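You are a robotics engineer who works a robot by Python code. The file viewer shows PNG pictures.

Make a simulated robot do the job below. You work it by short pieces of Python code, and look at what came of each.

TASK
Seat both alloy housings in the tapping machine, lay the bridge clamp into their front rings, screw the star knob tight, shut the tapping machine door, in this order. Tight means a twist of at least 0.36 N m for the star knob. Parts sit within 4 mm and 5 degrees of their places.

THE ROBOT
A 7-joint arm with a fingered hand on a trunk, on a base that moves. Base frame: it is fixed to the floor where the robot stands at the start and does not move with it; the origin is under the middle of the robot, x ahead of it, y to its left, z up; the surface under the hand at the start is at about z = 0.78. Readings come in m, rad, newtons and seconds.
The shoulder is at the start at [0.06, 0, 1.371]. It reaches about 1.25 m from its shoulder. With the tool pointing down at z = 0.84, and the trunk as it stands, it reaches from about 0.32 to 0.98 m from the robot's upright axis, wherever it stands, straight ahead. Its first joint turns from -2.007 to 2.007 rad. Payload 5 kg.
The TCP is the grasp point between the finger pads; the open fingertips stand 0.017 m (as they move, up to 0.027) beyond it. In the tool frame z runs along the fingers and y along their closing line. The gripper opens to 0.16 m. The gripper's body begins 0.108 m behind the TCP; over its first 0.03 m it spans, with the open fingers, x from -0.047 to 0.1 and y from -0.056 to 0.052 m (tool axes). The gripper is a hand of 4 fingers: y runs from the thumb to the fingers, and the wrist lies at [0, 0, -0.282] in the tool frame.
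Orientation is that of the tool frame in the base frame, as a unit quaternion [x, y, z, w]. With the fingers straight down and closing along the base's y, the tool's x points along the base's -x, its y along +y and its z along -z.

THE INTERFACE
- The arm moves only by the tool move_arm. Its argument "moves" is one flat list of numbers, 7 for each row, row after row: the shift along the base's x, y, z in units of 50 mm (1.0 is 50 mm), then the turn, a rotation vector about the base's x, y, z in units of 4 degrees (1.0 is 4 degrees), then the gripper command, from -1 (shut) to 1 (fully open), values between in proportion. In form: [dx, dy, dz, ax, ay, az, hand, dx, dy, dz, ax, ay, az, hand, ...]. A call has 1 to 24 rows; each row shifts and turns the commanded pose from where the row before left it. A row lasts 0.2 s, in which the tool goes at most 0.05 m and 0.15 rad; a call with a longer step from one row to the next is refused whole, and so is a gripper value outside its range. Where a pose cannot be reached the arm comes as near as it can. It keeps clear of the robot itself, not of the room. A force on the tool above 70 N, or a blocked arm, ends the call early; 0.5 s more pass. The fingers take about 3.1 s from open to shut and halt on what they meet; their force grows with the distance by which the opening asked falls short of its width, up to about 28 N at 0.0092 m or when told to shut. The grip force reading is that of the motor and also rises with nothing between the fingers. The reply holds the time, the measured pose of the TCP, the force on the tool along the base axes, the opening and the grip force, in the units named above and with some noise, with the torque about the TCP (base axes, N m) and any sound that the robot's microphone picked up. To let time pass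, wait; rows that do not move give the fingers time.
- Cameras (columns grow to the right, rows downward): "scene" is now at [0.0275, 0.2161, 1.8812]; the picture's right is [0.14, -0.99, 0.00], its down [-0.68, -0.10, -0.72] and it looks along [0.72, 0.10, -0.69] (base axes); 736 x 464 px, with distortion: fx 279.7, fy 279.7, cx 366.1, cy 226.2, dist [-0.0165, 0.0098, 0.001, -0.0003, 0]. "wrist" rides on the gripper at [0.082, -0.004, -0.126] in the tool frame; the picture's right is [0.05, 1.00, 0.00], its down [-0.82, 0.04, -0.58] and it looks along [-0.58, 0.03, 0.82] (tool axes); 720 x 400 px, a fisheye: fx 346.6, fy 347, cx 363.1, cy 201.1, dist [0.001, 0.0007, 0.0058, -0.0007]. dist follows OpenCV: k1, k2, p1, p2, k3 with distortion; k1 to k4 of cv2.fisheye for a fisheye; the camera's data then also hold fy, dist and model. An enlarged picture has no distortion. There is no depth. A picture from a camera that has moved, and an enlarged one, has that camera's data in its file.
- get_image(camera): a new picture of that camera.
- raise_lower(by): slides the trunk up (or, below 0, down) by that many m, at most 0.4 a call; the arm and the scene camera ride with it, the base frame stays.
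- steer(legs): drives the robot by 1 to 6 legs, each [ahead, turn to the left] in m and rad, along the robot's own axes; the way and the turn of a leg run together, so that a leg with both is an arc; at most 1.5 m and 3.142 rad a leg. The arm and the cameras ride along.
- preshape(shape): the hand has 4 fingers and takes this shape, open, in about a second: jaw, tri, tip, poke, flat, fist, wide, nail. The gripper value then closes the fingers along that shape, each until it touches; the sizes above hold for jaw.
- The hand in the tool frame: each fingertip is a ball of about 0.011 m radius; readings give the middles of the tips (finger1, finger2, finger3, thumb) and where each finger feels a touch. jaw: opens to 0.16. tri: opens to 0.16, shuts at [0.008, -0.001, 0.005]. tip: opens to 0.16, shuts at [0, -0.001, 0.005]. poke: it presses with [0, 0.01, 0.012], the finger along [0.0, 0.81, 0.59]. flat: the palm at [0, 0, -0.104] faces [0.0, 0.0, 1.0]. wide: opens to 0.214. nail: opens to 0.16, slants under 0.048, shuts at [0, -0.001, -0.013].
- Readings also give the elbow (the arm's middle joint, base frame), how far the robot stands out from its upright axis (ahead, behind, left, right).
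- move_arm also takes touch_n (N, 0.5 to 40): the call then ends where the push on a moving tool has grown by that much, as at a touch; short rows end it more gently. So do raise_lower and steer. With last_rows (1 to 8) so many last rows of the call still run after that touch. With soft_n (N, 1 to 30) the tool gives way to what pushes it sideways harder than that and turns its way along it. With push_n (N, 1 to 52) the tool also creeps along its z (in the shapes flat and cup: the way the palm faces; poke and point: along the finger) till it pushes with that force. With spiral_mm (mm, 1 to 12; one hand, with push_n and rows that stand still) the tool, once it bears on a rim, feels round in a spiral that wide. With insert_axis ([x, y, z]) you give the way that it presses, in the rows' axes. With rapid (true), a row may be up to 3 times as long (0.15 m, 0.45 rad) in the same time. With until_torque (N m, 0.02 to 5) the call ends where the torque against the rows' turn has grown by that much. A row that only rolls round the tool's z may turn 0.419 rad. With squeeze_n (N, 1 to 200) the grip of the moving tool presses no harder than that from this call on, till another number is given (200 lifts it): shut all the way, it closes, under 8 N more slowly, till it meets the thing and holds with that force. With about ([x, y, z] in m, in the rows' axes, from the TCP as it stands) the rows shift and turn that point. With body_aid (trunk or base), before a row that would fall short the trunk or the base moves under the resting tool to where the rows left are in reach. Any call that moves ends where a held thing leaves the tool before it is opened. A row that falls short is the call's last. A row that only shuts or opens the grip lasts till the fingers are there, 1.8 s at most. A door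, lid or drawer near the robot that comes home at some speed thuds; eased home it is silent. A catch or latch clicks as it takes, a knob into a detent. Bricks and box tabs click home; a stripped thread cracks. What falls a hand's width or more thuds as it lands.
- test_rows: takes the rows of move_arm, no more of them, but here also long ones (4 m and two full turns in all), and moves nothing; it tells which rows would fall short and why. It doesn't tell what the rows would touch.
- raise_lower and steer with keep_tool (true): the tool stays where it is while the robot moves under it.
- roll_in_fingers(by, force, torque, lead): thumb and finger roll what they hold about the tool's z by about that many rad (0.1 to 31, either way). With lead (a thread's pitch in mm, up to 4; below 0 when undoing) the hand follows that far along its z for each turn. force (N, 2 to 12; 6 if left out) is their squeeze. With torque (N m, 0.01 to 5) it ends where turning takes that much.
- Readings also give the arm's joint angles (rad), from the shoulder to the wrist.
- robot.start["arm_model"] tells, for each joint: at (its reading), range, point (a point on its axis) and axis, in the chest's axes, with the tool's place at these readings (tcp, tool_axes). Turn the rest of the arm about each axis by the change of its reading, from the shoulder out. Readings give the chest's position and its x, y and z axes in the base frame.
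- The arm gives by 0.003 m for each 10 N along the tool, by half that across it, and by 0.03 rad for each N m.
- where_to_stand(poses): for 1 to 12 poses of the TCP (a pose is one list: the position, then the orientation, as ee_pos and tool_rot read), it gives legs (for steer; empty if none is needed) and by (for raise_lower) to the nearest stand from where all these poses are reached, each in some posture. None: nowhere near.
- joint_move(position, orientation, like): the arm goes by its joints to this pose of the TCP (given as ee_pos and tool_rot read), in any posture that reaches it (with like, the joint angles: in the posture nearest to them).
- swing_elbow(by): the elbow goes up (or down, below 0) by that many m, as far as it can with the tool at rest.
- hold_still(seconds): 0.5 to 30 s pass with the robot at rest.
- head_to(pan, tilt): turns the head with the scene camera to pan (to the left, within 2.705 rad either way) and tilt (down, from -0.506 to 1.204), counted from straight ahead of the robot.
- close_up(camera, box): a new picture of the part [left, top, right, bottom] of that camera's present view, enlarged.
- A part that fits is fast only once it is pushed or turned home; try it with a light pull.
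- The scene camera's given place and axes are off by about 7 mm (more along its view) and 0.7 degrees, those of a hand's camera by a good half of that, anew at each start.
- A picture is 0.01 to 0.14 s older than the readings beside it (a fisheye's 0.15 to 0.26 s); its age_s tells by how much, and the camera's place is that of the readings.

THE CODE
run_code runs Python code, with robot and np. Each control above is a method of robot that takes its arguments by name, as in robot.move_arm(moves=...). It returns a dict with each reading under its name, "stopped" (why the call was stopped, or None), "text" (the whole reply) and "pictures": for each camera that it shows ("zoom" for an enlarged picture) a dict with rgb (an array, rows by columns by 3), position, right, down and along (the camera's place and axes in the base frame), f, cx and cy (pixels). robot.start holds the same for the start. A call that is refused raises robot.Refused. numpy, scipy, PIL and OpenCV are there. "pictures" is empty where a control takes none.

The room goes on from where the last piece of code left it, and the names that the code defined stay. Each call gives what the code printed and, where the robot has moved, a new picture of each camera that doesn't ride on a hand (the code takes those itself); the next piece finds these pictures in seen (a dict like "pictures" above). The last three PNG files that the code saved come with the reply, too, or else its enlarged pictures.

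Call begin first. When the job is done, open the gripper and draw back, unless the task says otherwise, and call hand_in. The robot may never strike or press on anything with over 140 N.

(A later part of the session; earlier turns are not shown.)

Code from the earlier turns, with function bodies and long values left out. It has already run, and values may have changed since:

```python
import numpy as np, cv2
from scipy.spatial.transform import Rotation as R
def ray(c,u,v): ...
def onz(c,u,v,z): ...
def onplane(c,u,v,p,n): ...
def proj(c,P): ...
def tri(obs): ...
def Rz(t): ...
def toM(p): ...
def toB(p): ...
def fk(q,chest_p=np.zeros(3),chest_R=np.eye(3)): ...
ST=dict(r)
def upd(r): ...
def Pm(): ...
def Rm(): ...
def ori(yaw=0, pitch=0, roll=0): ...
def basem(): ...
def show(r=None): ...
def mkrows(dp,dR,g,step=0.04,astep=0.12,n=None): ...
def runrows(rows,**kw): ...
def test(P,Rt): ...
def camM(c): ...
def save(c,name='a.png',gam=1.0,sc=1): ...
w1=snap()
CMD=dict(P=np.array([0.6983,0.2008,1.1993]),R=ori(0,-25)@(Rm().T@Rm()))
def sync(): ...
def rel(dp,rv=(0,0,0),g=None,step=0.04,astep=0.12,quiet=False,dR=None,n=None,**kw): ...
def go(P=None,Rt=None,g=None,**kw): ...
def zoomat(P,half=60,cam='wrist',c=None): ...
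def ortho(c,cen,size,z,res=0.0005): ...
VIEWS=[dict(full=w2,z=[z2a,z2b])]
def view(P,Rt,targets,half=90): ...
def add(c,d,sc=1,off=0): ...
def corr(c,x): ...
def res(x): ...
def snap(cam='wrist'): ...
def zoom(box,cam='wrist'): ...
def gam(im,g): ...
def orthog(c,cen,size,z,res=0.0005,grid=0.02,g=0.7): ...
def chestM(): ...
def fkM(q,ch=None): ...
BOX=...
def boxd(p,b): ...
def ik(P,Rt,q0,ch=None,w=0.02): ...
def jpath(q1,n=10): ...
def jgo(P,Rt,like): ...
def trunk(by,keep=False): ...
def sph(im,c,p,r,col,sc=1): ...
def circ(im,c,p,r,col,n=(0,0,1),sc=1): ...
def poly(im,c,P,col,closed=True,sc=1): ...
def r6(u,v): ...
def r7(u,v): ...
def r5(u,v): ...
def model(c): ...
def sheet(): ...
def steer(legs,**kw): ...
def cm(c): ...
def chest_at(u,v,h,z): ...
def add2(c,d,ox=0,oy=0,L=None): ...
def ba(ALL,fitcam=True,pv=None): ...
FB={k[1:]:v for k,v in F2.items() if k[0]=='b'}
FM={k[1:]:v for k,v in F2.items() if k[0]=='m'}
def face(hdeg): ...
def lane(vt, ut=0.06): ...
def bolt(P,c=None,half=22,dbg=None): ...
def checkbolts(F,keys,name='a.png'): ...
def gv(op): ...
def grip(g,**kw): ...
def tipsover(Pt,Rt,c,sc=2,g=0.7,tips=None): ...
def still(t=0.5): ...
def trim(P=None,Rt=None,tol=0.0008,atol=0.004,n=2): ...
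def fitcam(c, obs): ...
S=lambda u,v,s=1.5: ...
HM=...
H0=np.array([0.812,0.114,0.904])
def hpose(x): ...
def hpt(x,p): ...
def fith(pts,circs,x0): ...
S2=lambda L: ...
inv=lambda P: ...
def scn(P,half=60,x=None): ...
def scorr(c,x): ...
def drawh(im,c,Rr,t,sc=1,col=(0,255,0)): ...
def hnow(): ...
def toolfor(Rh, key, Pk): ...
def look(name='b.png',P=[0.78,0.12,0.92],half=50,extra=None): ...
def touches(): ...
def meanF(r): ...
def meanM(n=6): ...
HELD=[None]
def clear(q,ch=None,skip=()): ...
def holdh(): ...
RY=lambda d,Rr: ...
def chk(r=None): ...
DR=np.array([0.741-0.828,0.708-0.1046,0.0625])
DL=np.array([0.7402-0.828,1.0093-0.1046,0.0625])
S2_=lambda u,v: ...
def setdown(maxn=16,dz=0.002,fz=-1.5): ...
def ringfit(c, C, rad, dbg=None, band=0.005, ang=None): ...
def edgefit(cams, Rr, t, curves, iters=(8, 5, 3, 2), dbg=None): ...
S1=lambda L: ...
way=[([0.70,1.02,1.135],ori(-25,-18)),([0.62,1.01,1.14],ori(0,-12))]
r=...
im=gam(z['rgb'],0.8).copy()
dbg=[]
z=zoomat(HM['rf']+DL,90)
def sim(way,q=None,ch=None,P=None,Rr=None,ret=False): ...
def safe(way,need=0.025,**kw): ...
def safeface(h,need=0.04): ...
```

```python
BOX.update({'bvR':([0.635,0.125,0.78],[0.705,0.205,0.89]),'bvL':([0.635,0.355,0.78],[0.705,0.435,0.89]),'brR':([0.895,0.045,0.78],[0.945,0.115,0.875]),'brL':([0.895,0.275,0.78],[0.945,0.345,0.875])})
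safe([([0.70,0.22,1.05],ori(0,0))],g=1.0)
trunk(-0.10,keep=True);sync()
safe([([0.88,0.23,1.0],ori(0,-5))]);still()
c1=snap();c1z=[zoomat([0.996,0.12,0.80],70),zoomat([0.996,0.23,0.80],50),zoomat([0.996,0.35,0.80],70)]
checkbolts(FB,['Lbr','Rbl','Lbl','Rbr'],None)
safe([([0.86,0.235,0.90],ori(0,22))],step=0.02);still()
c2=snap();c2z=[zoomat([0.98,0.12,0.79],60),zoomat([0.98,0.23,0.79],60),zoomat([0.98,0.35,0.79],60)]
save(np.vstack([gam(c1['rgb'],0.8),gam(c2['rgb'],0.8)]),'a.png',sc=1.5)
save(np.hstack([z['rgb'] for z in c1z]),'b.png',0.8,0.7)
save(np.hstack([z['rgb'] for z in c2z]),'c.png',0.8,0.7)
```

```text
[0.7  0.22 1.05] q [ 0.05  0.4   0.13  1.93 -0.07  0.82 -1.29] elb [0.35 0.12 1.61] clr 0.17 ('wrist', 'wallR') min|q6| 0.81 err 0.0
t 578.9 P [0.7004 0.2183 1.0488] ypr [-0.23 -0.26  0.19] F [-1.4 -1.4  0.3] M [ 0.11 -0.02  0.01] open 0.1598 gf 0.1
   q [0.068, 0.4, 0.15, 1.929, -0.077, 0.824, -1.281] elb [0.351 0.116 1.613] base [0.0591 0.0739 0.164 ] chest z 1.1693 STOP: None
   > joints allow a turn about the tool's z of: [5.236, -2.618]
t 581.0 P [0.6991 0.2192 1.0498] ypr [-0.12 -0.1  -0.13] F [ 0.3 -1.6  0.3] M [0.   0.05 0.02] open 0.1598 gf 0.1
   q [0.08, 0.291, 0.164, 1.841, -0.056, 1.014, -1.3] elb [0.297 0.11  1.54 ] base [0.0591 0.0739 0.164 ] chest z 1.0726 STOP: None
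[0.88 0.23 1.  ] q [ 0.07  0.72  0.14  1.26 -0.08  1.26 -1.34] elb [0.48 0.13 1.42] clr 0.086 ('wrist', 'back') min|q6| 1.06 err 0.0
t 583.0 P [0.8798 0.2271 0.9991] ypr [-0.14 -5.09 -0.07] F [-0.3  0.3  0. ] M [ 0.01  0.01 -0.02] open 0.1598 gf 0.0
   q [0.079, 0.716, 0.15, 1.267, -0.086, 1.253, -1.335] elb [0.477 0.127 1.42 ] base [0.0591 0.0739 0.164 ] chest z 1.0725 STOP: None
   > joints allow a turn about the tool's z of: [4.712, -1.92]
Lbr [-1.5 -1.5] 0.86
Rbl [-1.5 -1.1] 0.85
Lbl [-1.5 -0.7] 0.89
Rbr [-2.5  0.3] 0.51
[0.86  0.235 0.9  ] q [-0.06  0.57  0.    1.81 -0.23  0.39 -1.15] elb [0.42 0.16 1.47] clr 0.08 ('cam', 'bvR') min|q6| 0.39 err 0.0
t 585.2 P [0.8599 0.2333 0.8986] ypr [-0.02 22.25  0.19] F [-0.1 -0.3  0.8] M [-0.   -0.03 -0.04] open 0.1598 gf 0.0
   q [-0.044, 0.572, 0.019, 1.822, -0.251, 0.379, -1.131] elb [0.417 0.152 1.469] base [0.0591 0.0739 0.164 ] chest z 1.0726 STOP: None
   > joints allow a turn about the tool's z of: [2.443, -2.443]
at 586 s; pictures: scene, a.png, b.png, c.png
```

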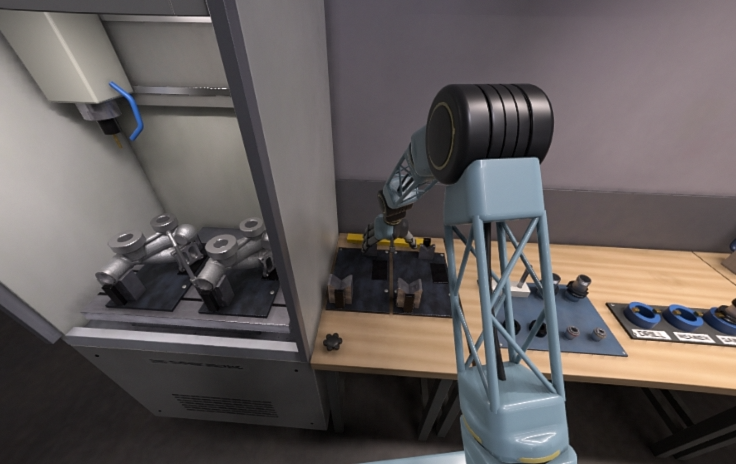

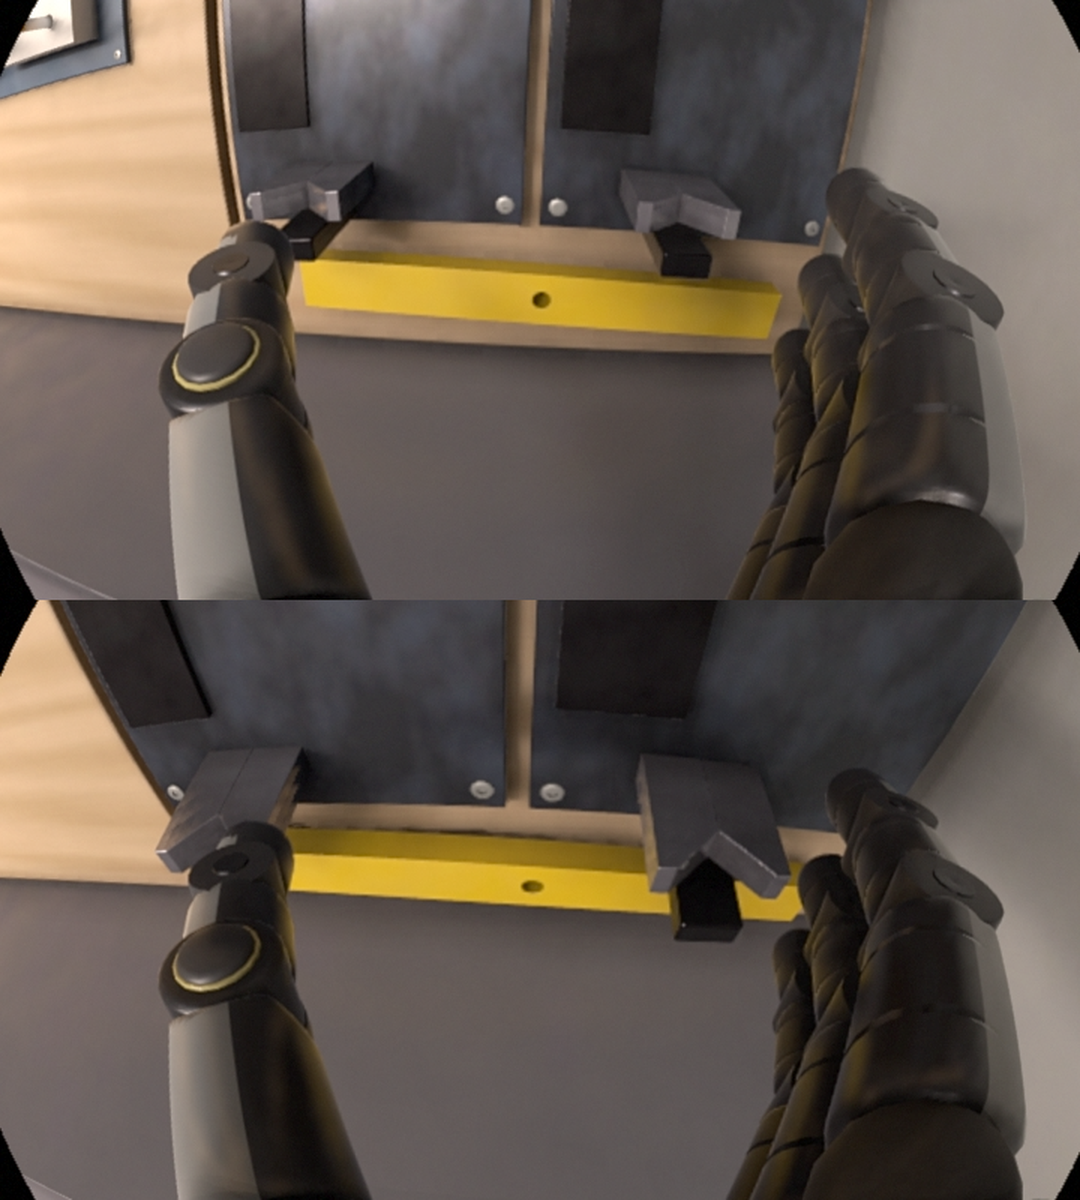

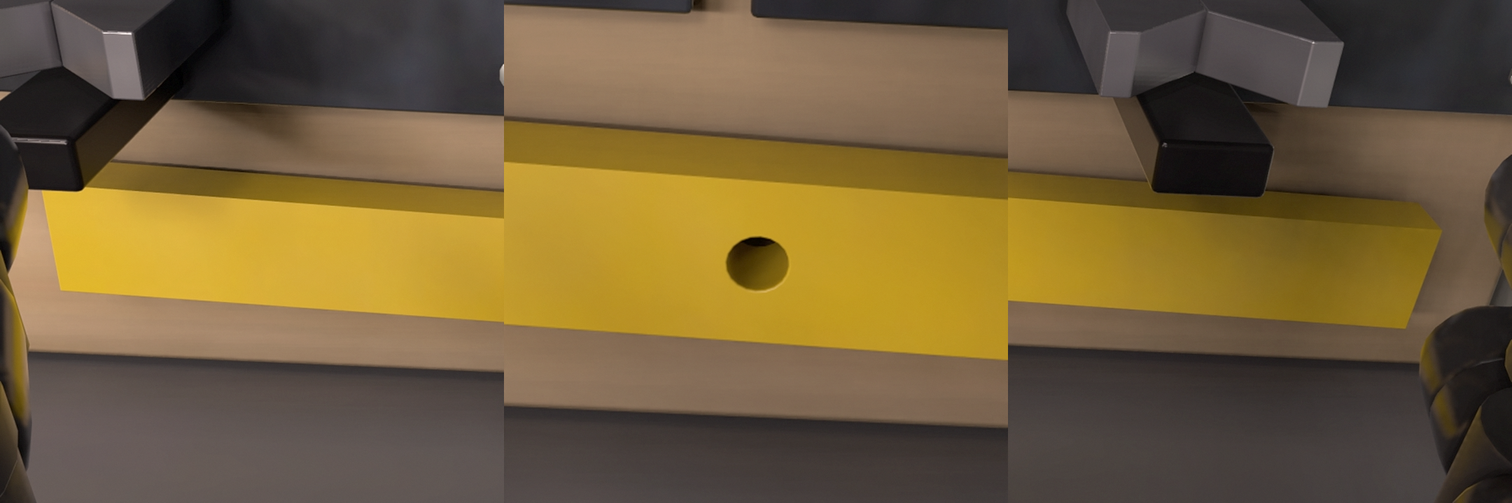

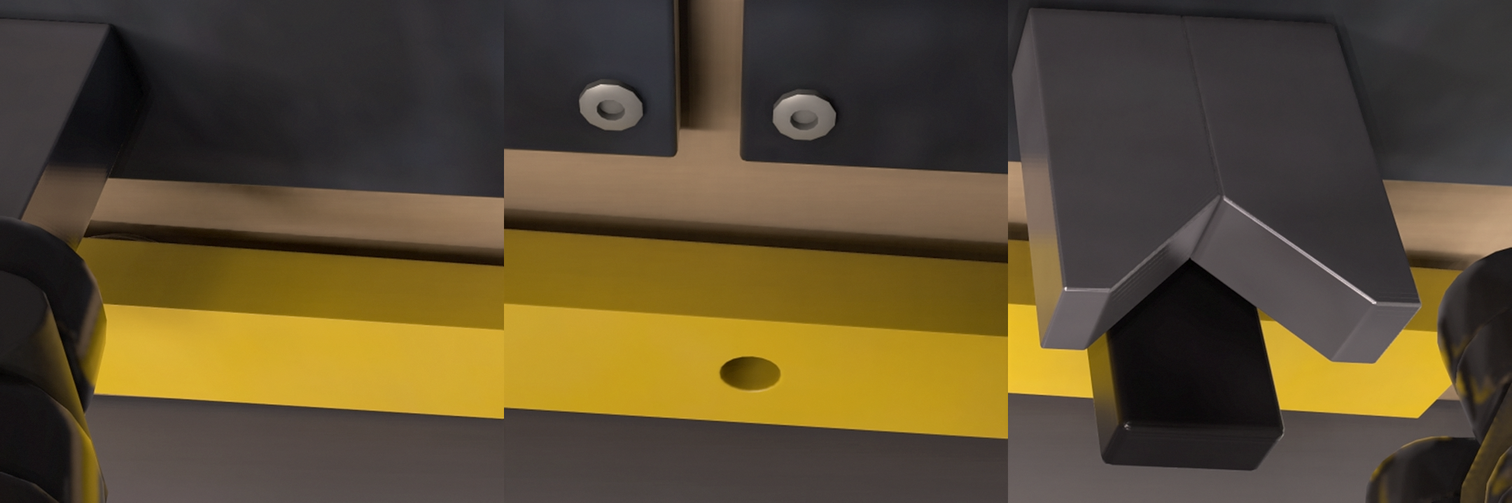

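```python
s7=lambda u,v:S(u,v,0.7)
ph,e=tri([(c1z[1],*s7(757-504,264)),(c2z[1],*s7(750-504,374))]);print('hole',ph,e)
zt=0.8076
print('hole',onz(c1z[1],*s7(757-504,264),zt),onz(c1z[1],*s7(726-504,263),zt),onz(c1z[1],*s7(789-504,265),zt))
for n,c_,p in [('BR',c1z[0],(61,290)),('FR',c1z[0],(47,190)),('FL',c1z[2],(432,230)),('BL',c1z[2],(398,328)),('Fmid',c1z[1],(250,180)),('Bmid',c1z[1],(250,341))]: print(n,onz(c_,*s7(*p),zt))
uf=onz(c2z[1],*s7(250,320),zt)[0];print('front',uf,onplane(c2z[1],*s7(250,246),[uf,0,0],[1,0,0]))
print('bench back edge',onz(c1z[1],*s7(250,416),0.78))
# wall: dado line seen from two places
print(tri([(c1,0,550/1.5),(c1,0,550/1.5+1e-3)]) if 0 else '')
print('wall corner', tri([(VIEWS[0]['full'],963/2,690/2),(VIEWS[2]['z'][1],760-720,411)]))
print('wall/machine corner line',onplane(VIEWS[0]['full'],1000/2,730/2,[0,0.462,0],[0,1,0]),onplane(w1,975/2,705/2,[0,0.462,0],[0,1,0]))
```

```text
hole [0.9923 0.2296 0.8117] [0.0001 0.0001]
hole [0.9946 0.2298 0.8076] [0.9948 0.2231 0.8076] [0.9944 0.2367 0.8076]
BR [1.0097 0.0483 0.8076]
FR [0.9722 0.0507 0.8076]
FL [0.979  0.411  0.8076]
BL [1.0185 0.4108 0.8076]
Fmid [0.9744 0.2281 0.8076]
Bmid [1.0142 0.2302 0.8076]
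front 0.9779859352882342 [0.978  0.2289 0.7873]
bench back edge [1.0532 0.2321 0.78  ]

wall corner (array([1.0568, 0.4611, 0.7754]), array([0.0015, 0.0015]))
wall/machine corner line [1.0403 0.462  0.8731] [1.0553 0.462  1.0647]
at 586 s; pictures: none, as the robot has not moved
```

```python
def tilt(th,Rr): return R.from_rotvec([0,-np.radians(th),0]).as_matrix()@Rr
BOX['back']=([1.055,-3,0],[1.3,0.47,3])
RC=ori(-91.2,0)
safe([([0.86,0.235,0.96],ori(0,5)),([0.90,0.23,0.96],ori(-50,0)),([0.945,0.228,0.90],tilt(-2,RC))],need=0.02,g=gv(0.125),step=0.03)
still();trim();show();print(ST['fingertips'])
w=snap();PD=np.array([0.957,0.228,0.807]);im=tipsover(PD,tilt(-2,RC),w,g=0.8);save(im,'a.png')
dbg=[];z=zoomat([0.995,0.23,0.808],40);print(ringfit(z,np.array([0.995,0.23,0.808]),0.0068,dbg));save(dbg[0],'b.png')
```

```text
[0.86  0.235 0.96 ] q [ 0.05  0.62  0.12  1.53 -0.11  0.91 -1.29] elb [0.44 0.13 1.45] clr 0.139 ('hand', 'brL') min|q6| 0.91 err 0.0
[0.9  0.23 0.96] q [-0.06  0.73 -0.07  1.31  0.05  1.1  -0.55] elb [0.48 0.17 1.41] clr 0.085 ('wrist', 'back') min|q6| 0.95 err 0.0
[0.945 0.228 0.9  ] q [-0.11  0.91 -0.22  1.13  0.19  1.15  0.08] elb [0.52 0.19 1.35] clr 0.03 ('wrist', 'back') min|q6| 1.11 err 0.0
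t 591.7 P [0.9463 0.2278 0.8985] ypr [-91.37   0.24  -2.01] F [ 0.6  0.6 -0.3] M [-0.01 -0.01  0.02] open 0.1243 gf 0.0
   q [-0.105, 0.909, -0.204, 1.131, 0.18, 1.155, 0.089] elb [0.527 0.194 1.343] base [0.0591 0.0739 0.164 ] chest z 1.0703 STOP: None
   > joints allow a turn about the tool's z of: [3.316, -3.491]
t 594.2 P [0.9451 0.228  0.8992] ypr [-91.22  -0.33  -2.02] F [-0.2  0.2 -1. ] M [-0.02 -0.02 -0.01] open 0.1243 gf 0.1
   q [-0.101, 0.904, -0.199, 1.136, 0.183, 1.15, 0.08] elb [0.525 0.188 1.344] base [0.0591 0.0739 0.164 ] chest z 1.0703 STOP: None
[[0.0299, 0.0726, 0.0049], [-0.0013, 0.0728, 0.0064], [-0.0299, 0.0733, 0.0062], [0.0002, -0.0757, 0.0039]]
[-0.0006 -0.0016]
at 594 s; pictures: scene, a.png, b.png
```

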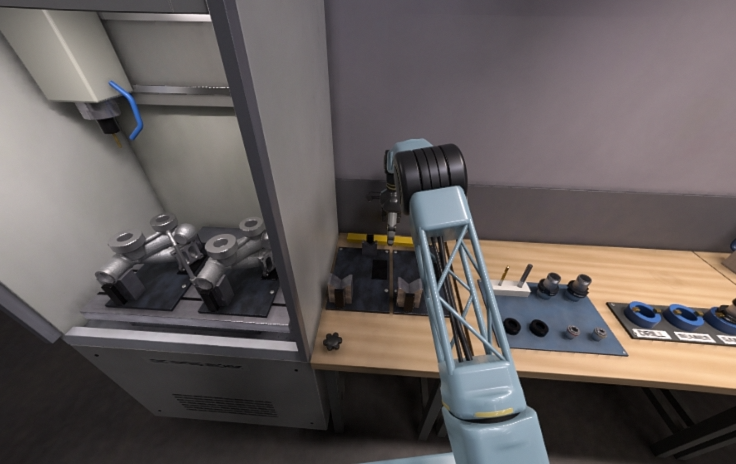

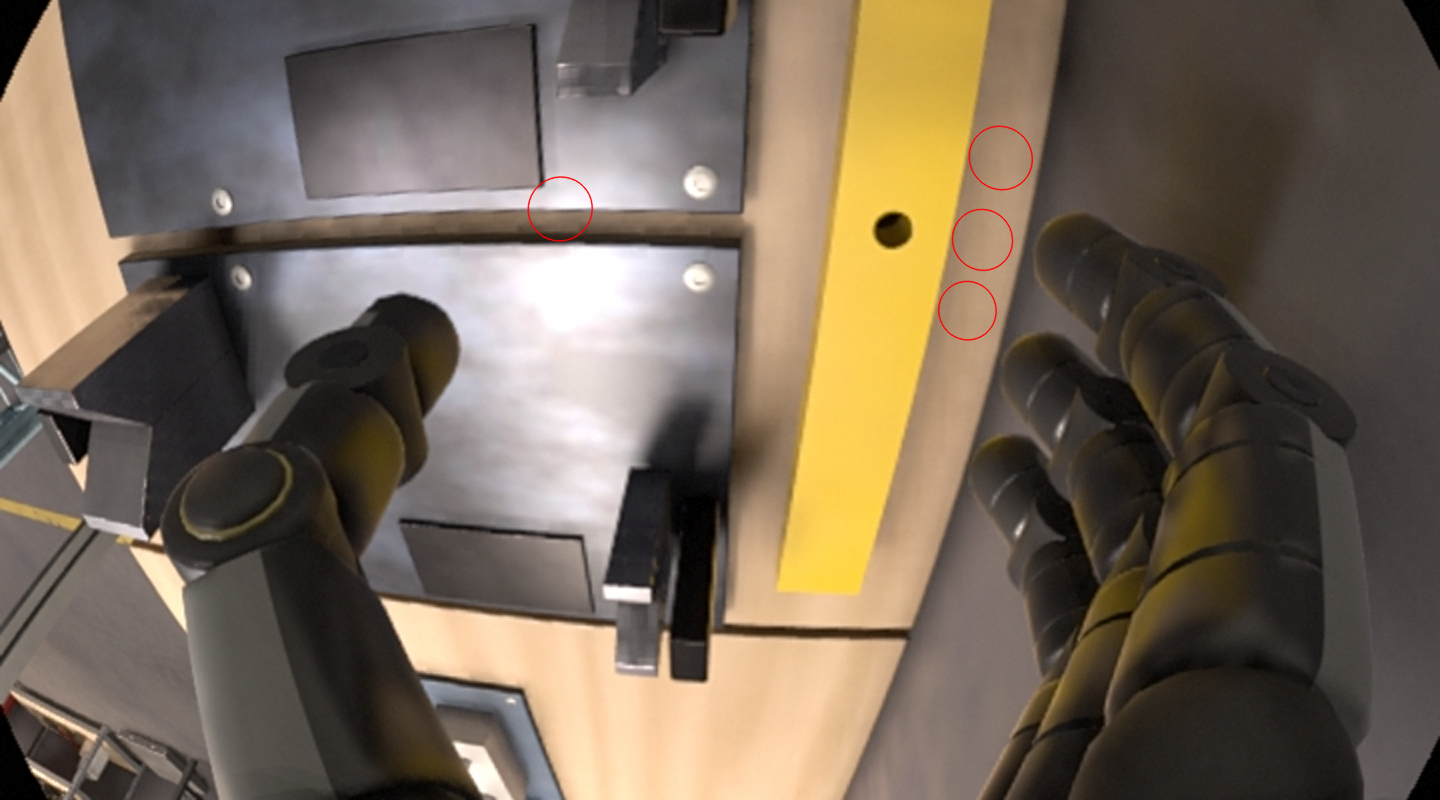

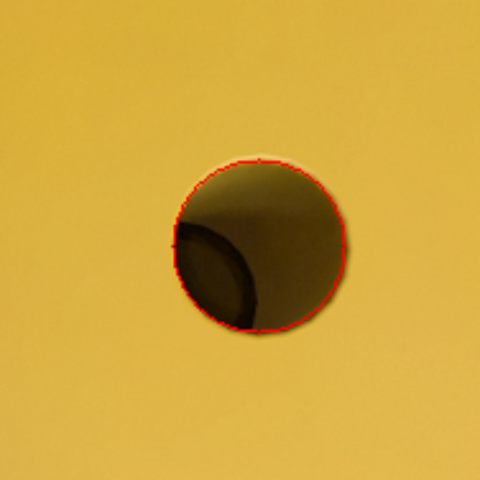

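```python
PD=np.array([0.958,0.2265,0.807])
r=go(PD+[0,0,0.03],step=0.01,touch_n=3,quiet=True)
if not r.get('stopped'): r=go(PD,step=0.004,touch_n=3,quiet=True)
chk()
if not r.get('stopped'):
    for i in range(5):
        rel([-0.005,0,0],quiet=True,step=0.002);r=still(0.5);print(Pm(),meanF(r).round(1),touches())
w=snap();save(w,'a.png',0.8,2)
```

```text
t 599.5 P [0.9588 0.2263 0.8112] ypr [-91.13  -0.4   -2.11] F [ 0.  -0.8  0.6] M [-0.01  0.11  0.  ] open 0.1242 gf 0.0
   q [-0.086, 1.021, -0.182, 1.11, 0.192, 1.063, 0.075] elb [0.553 0.192 1.294] base [0.0591 0.0739 0.164 ] chest z 1.0702 STOP: stopped in row 8: the force on the tool changed by as much as was asked; the commanded pose now lies on the row's line, as far along as the tool got
   > touch: [-, -, -, [0.0056, -0.0839, 0.0174]]
   > joints allow a turn about the tool's z of: [3.316, -3.491]
   > stopped in row 8: the force on the tool changed by as much as was asked; the commanded pose now lies on the row's line, as far along as the tool got
[0.959  0.2256 0.8096] [ 0.1 -0.   0.7] [ 0.02  0.07 -0.02] 0.1242 touch: [-, -, -, [0.0066, -0.0837, 0.0163]] elb [0.55 0.19 1.29] (0.009, 'hand', 'brL')
at 600 s; pictures: scene, a.png
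```

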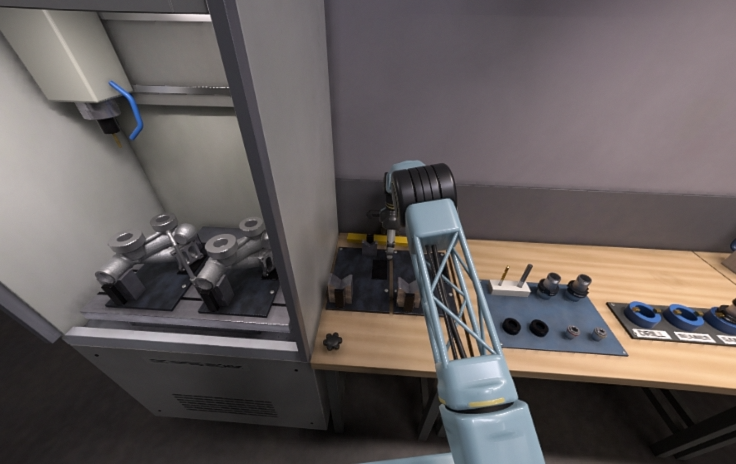

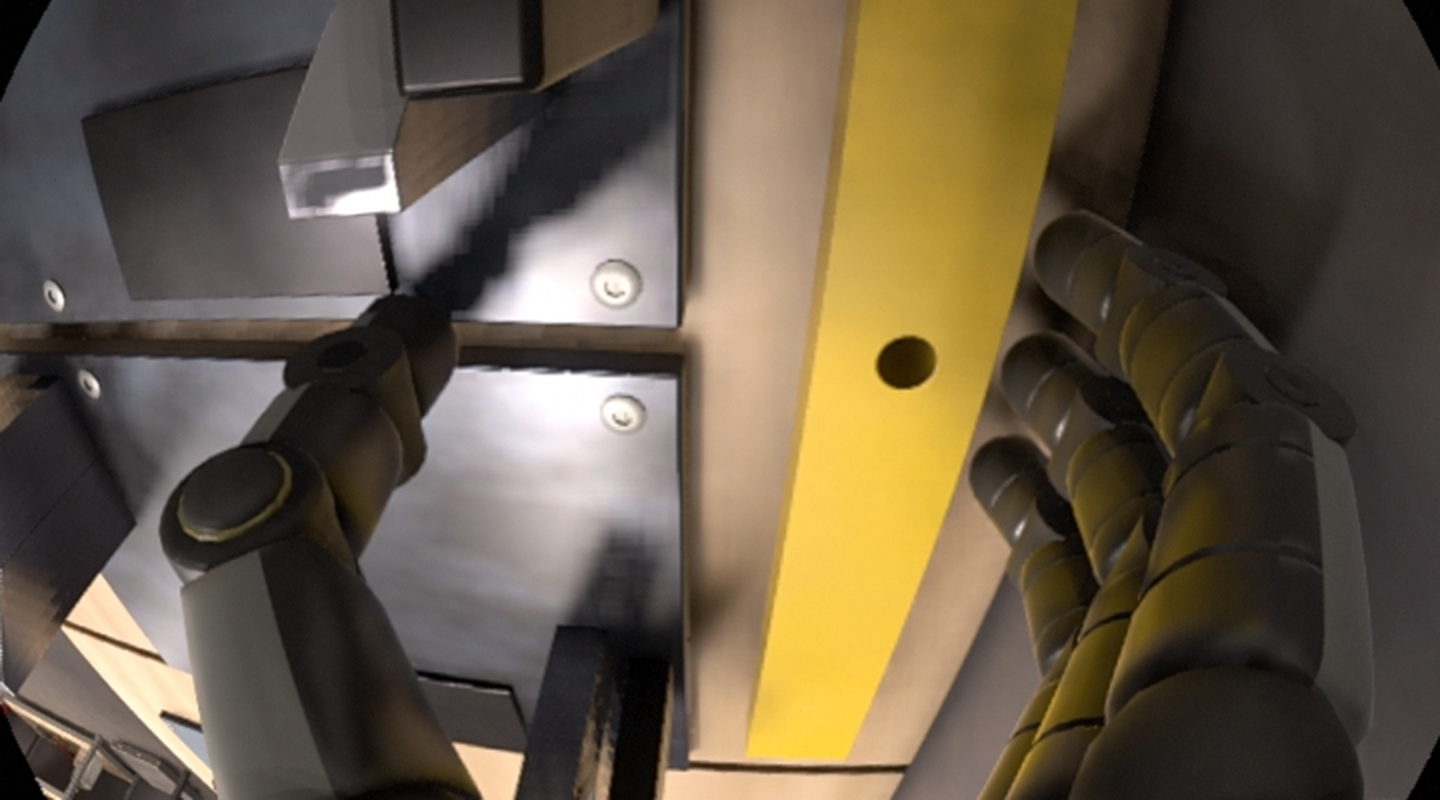

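```python
go([0.958,0.2235,0.812],tilt(-3,RC),quiet=True);chk()
for i in range(5):
    rel([-0.005,0,0],quiet=True,step=0.002);r=still(0.5);print(Pm(),meanF(r).round(1),touches())
w=snap();save(w,'a.png',0.8,2)
```

```text
[0.9568 0.2229 0.8116] [-0.1  0.1 -0.3] [-0.03 -0.04  0.03] 0.1242 None elb [0.55 0.19 1.29] (0.011, 'hand', 'brL')
[0.9524 0.2237 0.8105] [-0.1 -0.2 -0.1] None
[0.9473 0.2237 0.8119] [ 2.4 -0.5 -0.1] touch: [[0.0293, 0.0641, 0.007], [-0.0005, 0.0639, 0.0071], [-0.0294, 0.0628, 0.0061], -]
[0.9432 0.2238 0.8113] [ 2.1  0.  -0.3] touch: [[0.0297, 0.063, 0.0073], [0.0, 0.063, 0.0065], -, -]
[0.9364 0.2227 0.8117] [ 2.1  0.  -0.8] touch: [[0.0305, 0.063, 0.007], [0.0002, 0.0625, 0.007], [-0.0303, 0.0634, 0.0065], -]
[0.9325 0.2229 0.8113] [ 1.9 -0.2  0.2] touch: [[0.0301, 0.0628, 0.0072], [-0.0003, 0.063, 0.0069], [-0.03, 0.0629, 0.0074], -]
at 609 s; pictures: scene, a.png
```

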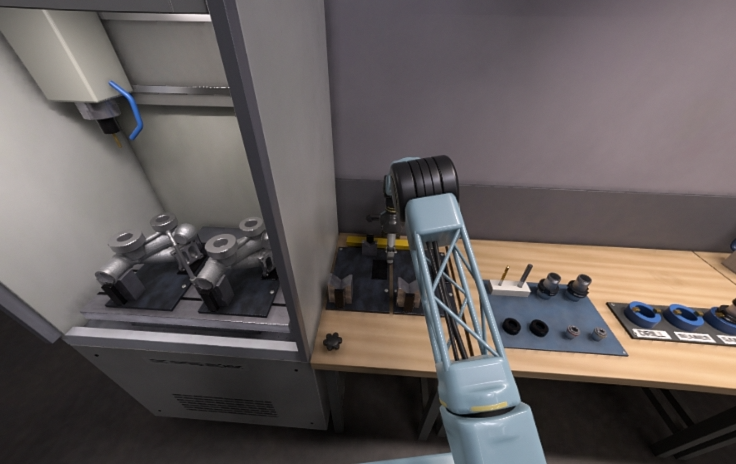

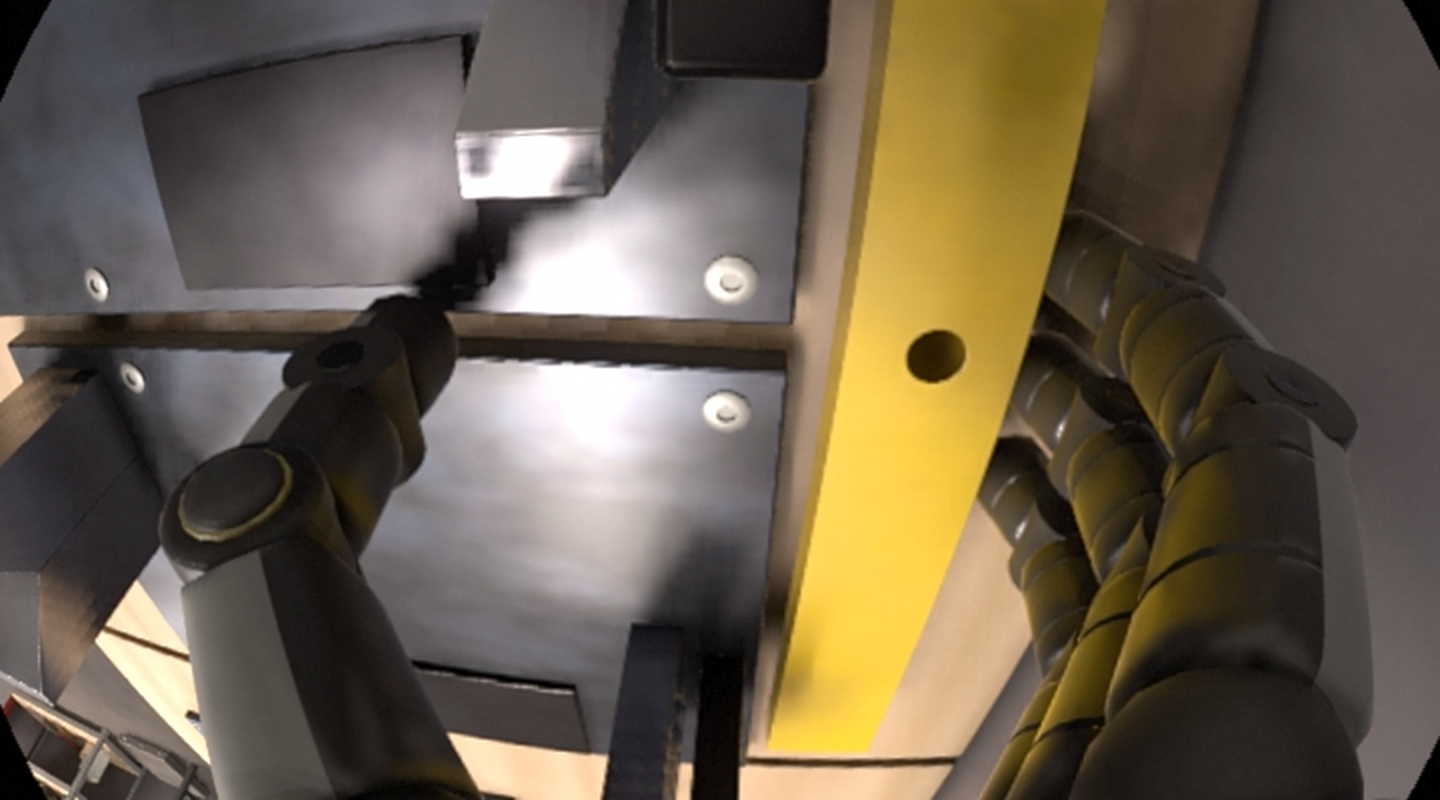

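```python
rel([0.004,0,0],quiet=True);rel([0,0,0.03],quiet=True)
grip(gv(0.054))
go([0.9745,0.223,0.84],tilt(2.5,RC),step=0.01,touch_n=3,quiet=True);still();trim()
dbg=[];z=zoomat([0.9755,0.228,0.809],50);o=ringfit(z,np.array([0.9755,0.228,0.809]),0.007,dbg);print(o);save(dbg[0],'b.png')
r=go([0.9755+o[0]-0.0005,0.223,0.806],step=0.003,touch_n=2.5,quiet=True);chk()
w=snap();save(w,'a.png',0.8,2)
```

```text
[-0.0006 -0.    ]
t 620.6 P [0.9757 0.2223 0.8107] ypr [-91.22   0.15   2.16] F [-0.1 -0.   0.9] M [-0.    0.01 -0.02] open 0.0538 gf 0.0
   q [-0.087, 1.009, -0.185, 1.131, 0.178, 0.977, 0.08] elb [0.55  0.19  1.299] base [0.0591 0.0739 0.164 ] chest z 1.0703 STOP: stopped in row 12: the force on the tool changed by as much as was asked; the commanded pose now lies on the row's line, as far along as the tool got
   > touch: [-, -, -, [0.0047, -0.0441, 0.0175]]
   > joints allow a turn about the tool's z of: [3.316, -3.665]
   > stopped in row 12: the force on the tool changed by as much as was asked; the commanded pose now lies on the row's line, as far along as the tool got
[0.9757 0.2223 0.8107] [ 0.1 -0.   1.3] [0.03 0.06 0.  ] 0.0539 touch: [-, -, -, [0.005, -0.0437, 0.0183]] elb [0.55 0.19 1.3 ] (0.015, 'hand', 'brL')
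at 621 s; pictures: scene, b.png, a.png
```

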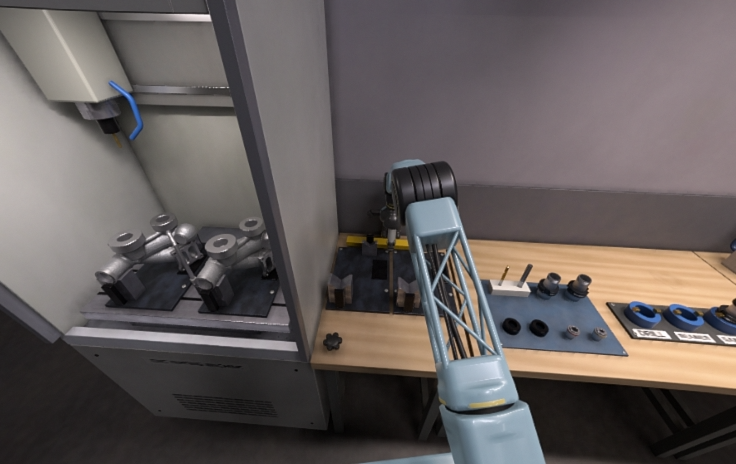

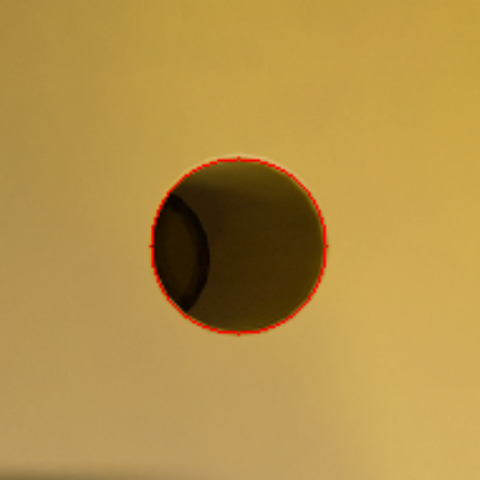

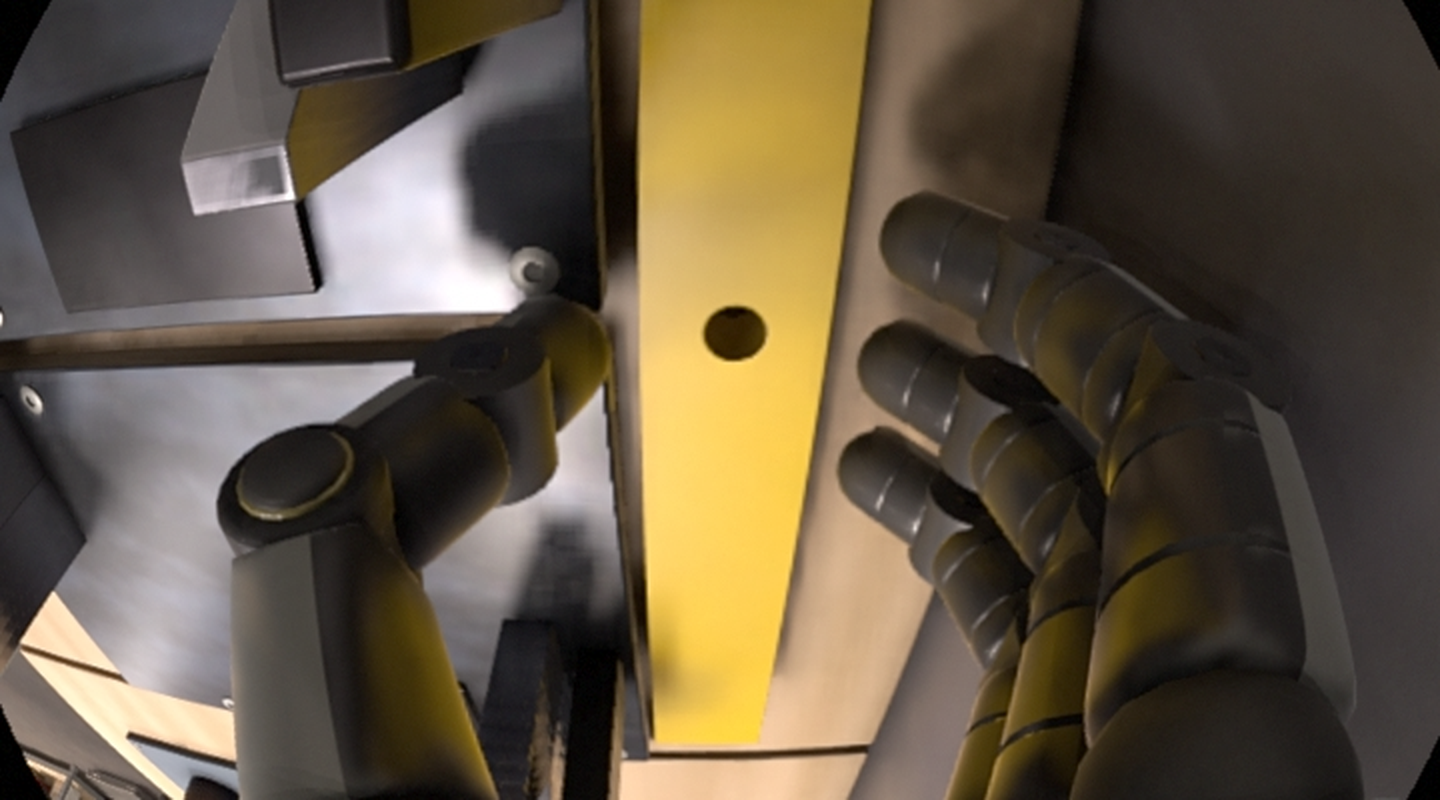

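```python
rel([0,0,0.001],quiet=True);rel([0,-0.0026,0],quiet=True)
r=rel([0,0,-0.004],step=0.001,touch_n=2,quiet=True);chk()
r=grip(-1,squeeze_n=8);r=still(0.8);show(r);print(ST['fingertips'])
r=grip(-1,squeeze_n=22);r=still(0.8);show(r);print(ST['fingertips'])
k0=snap()
for i in range(3):
    rel([0,0,0.004],quiet=True,step=0.002);chk()
k1=snap();save(np.vstack([gam(k0['rgb'],0.8),gam(k1['rgb'],0.8)]),'a.png',sc=1.5)
```

```text
t 623.2 P [0.9751 0.2194 0.8123] ypr [-91.22   0.12   2.32] F [-0.3  0.6  0.6] M [-0.02  0.04  0.  ] open 0.0544 gf 0.0
   q [-0.086, 1.009, -0.185, 1.131, 0.178, 0.977, 0.079] elb [0.549 0.192 1.302] base [0.0591 0.0739 0.164 ] chest z 1.0703 STOP: stopped in row 3: the force on the tool changed by as much as was asked; the commanded pose now lies on the row's line, as far along as the tool got
   > touch: [-, -, -, [0.0061, -0.0449, 0.018]]
   > joints allow a turn about the tool's z of: [3.316, -3.491]
   > stopped in row 3: the force on the tool changed by as much as was asked; the commanded pose now lies on the row's line, as far along as the tool got
[0.9751 0.2195 0.8124] [-0.  -0.1  0.9] [0.   0.02 0.01] 0.054 touch: [-, -, -, [0.0063, -0.0436, 0.0178]] elb [0.55 0.19 1.3 ] (0.016, 'hand', 'brL')
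t 625.9 P [0.976  0.2183 0.812 ] ypr [-91.38   0.12   2.32] F [ 0.5 -0.7 -0.5] M [0.   0.03 0.02] open 0.0362 gf 7.9
   q [-0.086, 1.009, -0.185, 1.131, 0.178, 0.977, 0.077] elb [0.549 0.192 1.302] base [0.0591 0.0739 0.164 ] chest z 1.0703 STOP: None
   > mean force: [1.19, -0.46, 0.04]
   > touch: [[0.0293, 0.0186, 0.0065], [-0.0004, 0.0194, 0.0058], [-0.03, 0.0197, 0.0064], [0.0003, -0.0232, 0.0064]]
[[0.0302, 0.0286, 0.0062], [0.0, 0.0281, 0.0069], [-0.0297, 0.0268, 0.0062], [-0.0005, -0.032, 0.0038]]
t 627.4 P [0.976  0.2183 0.8119] ypr [-91.38   0.12   2.32] F [ 1.2 -0.6  0.6] M [-0.03  0.01  0.  ] open 0.0351 gf 22.3
   q [-0.086, 1.009, -0.185, 1.131, 0.178, 0.976, 0.079] elb [0.549 0.192 1.302] base [0.0591 0.0739 0.164 ] chest z 1.0703 STOP: None
   > mean force: [0.84, -0.18, -0.01]
   > touch: [[0.0303, 0.0186, 0.0055], [-0.0006, 0.0186, 0.0062], [-0.0304, 0.0191, 0.0066], [-0.0005, -0.0215, 0.0046]]
[[0.0299, 0.0266, 0.0058], [-0.0008, 0.0272, 0.0064], [-0.0297, 0.0268, 0.0062], [-0.0001, -0.0313, 0.0043]]
[0.9756 0.2205 0.8142] [-0.4  0.3 -7.3] [-0.08  0.02  0.  ] 0.0347 touch: [[0.0298, 0.0186, 0.0064], [0.0, 0.019, 0.0064], [-0.0301, 0.019, 0.0054], [0.0008, -0.0208, 0.0044]] elb [0.55 0.19 1.3 ] (0.018, 'hand', 'brL')
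[0.975  0.2199 0.8202] [-0.2 -0.1 -7.8] [-0.08 -0.02 -0.01] 0.0347 touch: [[0.0304, 0.0189, 0.0062], [0.0008, 0.0183, 0.0058], [-0.0309, 0.0186, 0.0064], [-0.0002, -0.0211, 0.004]] elb [0.55 0.19 1.31] (0.021, 'hand', 'brL')
[0.9741 0.2193 0.8226] [ 0.1 -0.2 -7.9] [-0.06 -0.02  0.  ] 0.0347 touch: [[0.03, 0.0183, 0.0054], [0.0001, 0.0184, 0.006], [-0.0297, 0.0192, 0.0055], [0.0005, -0.0211, 0.0038]] elb [0.55 0.19 1.31] (0.022, 'hand', 'brL')
at 632 s; pictures: scene, a.png
```

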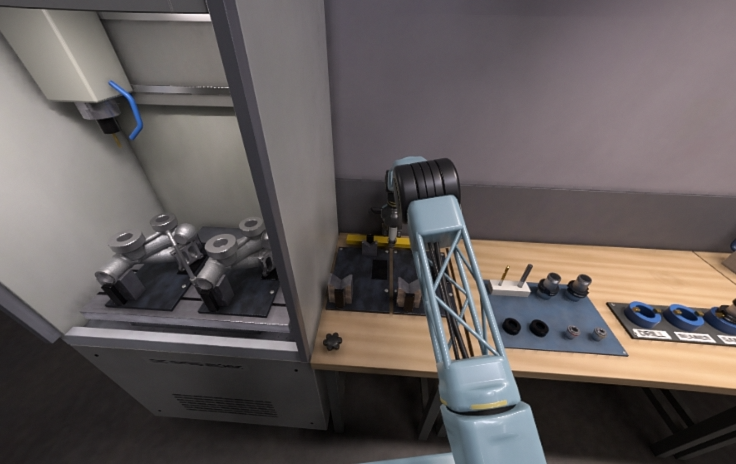

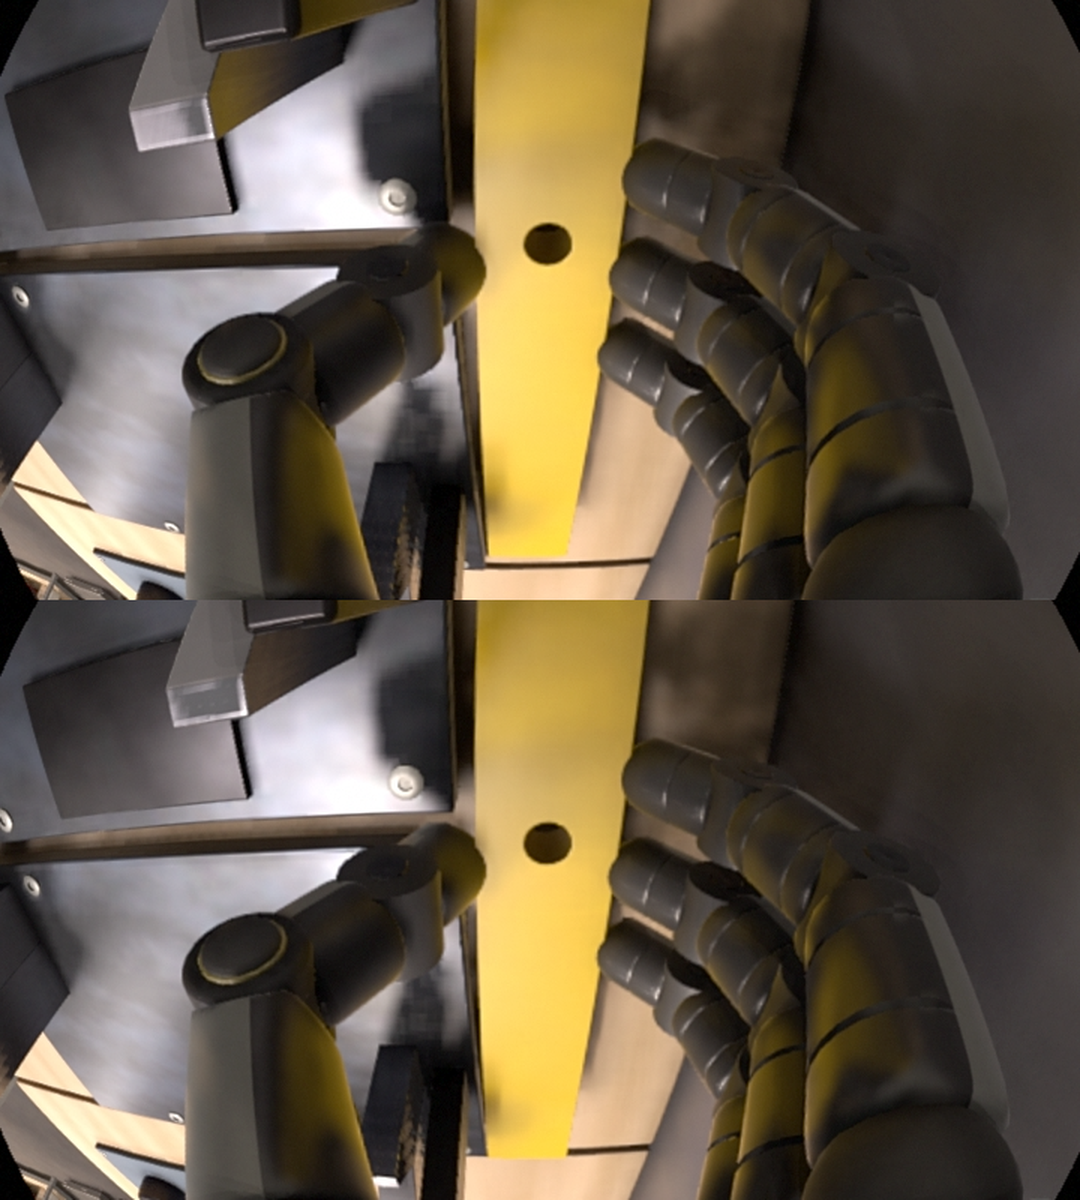

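```python
r=grip(-1,squeeze_n=200)
rel([0,0,0.03],quiet=True,step=0.005);chk()
go([0.97,0.215,0.945],quiet=True,step=0.01);chk()
k2=snap()
safe([([0.75,0.195,0.945],tilt(2.3,ori(-90,0))),([0.565,0.185,0.945],tilt(2.3,ori(-90,0)))],need=0.01,step=0.015);chk()
k3=snap();save(np.vstack([gam(k2['rgb'],0.8),gam(k3['rgb'],0.8)]),'a.png',sc=1.5)
z=scn(Pm()-[0,0,0.05],90);save(z,'b.png',0.7,1.5)
```

```text
[0.9744 0.2175 0.8544] [-0.   0.2 -8. ] [-0.08 -0.   -0.01] 0.0346 touch: [[0.0296, 0.0179, 0.0063], [0.0002, 0.0184, 0.0063], [-0.0296, 0.0185, 0.0063], [-0.0004, -0.0222, 0.0041]] elb [0.54 0.19 1.32] (0.025, 'wrist', 'back')
[0.9712 0.216  0.945 ] [ 0.2 -0.2 -7.9] [-0.09 -0.03  0.04] 0.0346 touch: [[0.0305, 0.0192, 0.006], [-0.0001, 0.0186, 0.0058], [-0.0298, 0.0177, 0.006], [0.0004, -0.023, 0.0032]] elb [0.52 0.18 1.36] (0.028, 'wrist', 'back')
[0.75  0.195 0.945] q [-0.16  0.46 -0.2   1.85  0.12  0.81  0.07] elb [0.37 0.17 1.5 ] clr 0.07 ('wrist', 'back') min|q6| 0.81 err 0.0
[0.565 0.185 0.945] q [-0.25  0.16 -0.21  2.3   0.04  0.64  0.17] elb [0.23 0.13 1.56] clr 0.1 ('hand', 'bvR') min|q6| 0.64 err 0.0
t 644.6 P [0.5671 0.184  0.9445] ypr [-89.81  -0.17   2.27] F [-0.1 -0.4 -8.2] M [-0.03 -0.03 -0.03] open 0.0346 gf 28.5
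   q [-0.23, 0.161, -0.195, 2.299, 0.044, 0.646, 0.164] elb [0.233 0.128 1.557] base [0.0591 0.0739 0.164 ] chest z 1.0707 STOP: None
   > touch: [[0.03, 0.0193, 0.006], [0.0001, 0.0187, 0.0061], [-0.0298, 0.0181, 0.0056], [0.0002, -0.023, 0.0039]]
   > joints allow a turn about the tool's z of: [1.745, -3.316]
[0.5674 0.1843 0.945 ] [ 0.2  0.5 -8. ] [-0.04 -0.07  0.03] 0.0346 touch: [[0.0299, 0.0197, 0.0064], [0.0007, 0.0181, 0.0055], [-0.0295, 0.0174, 0.0062], [0.0002, -0.0221, 0.004]] elb [0.23 0.13 1.56] (0.117, 'hand', 'bvR')
at 645 s; pictures: scene, a.png, b.png
```

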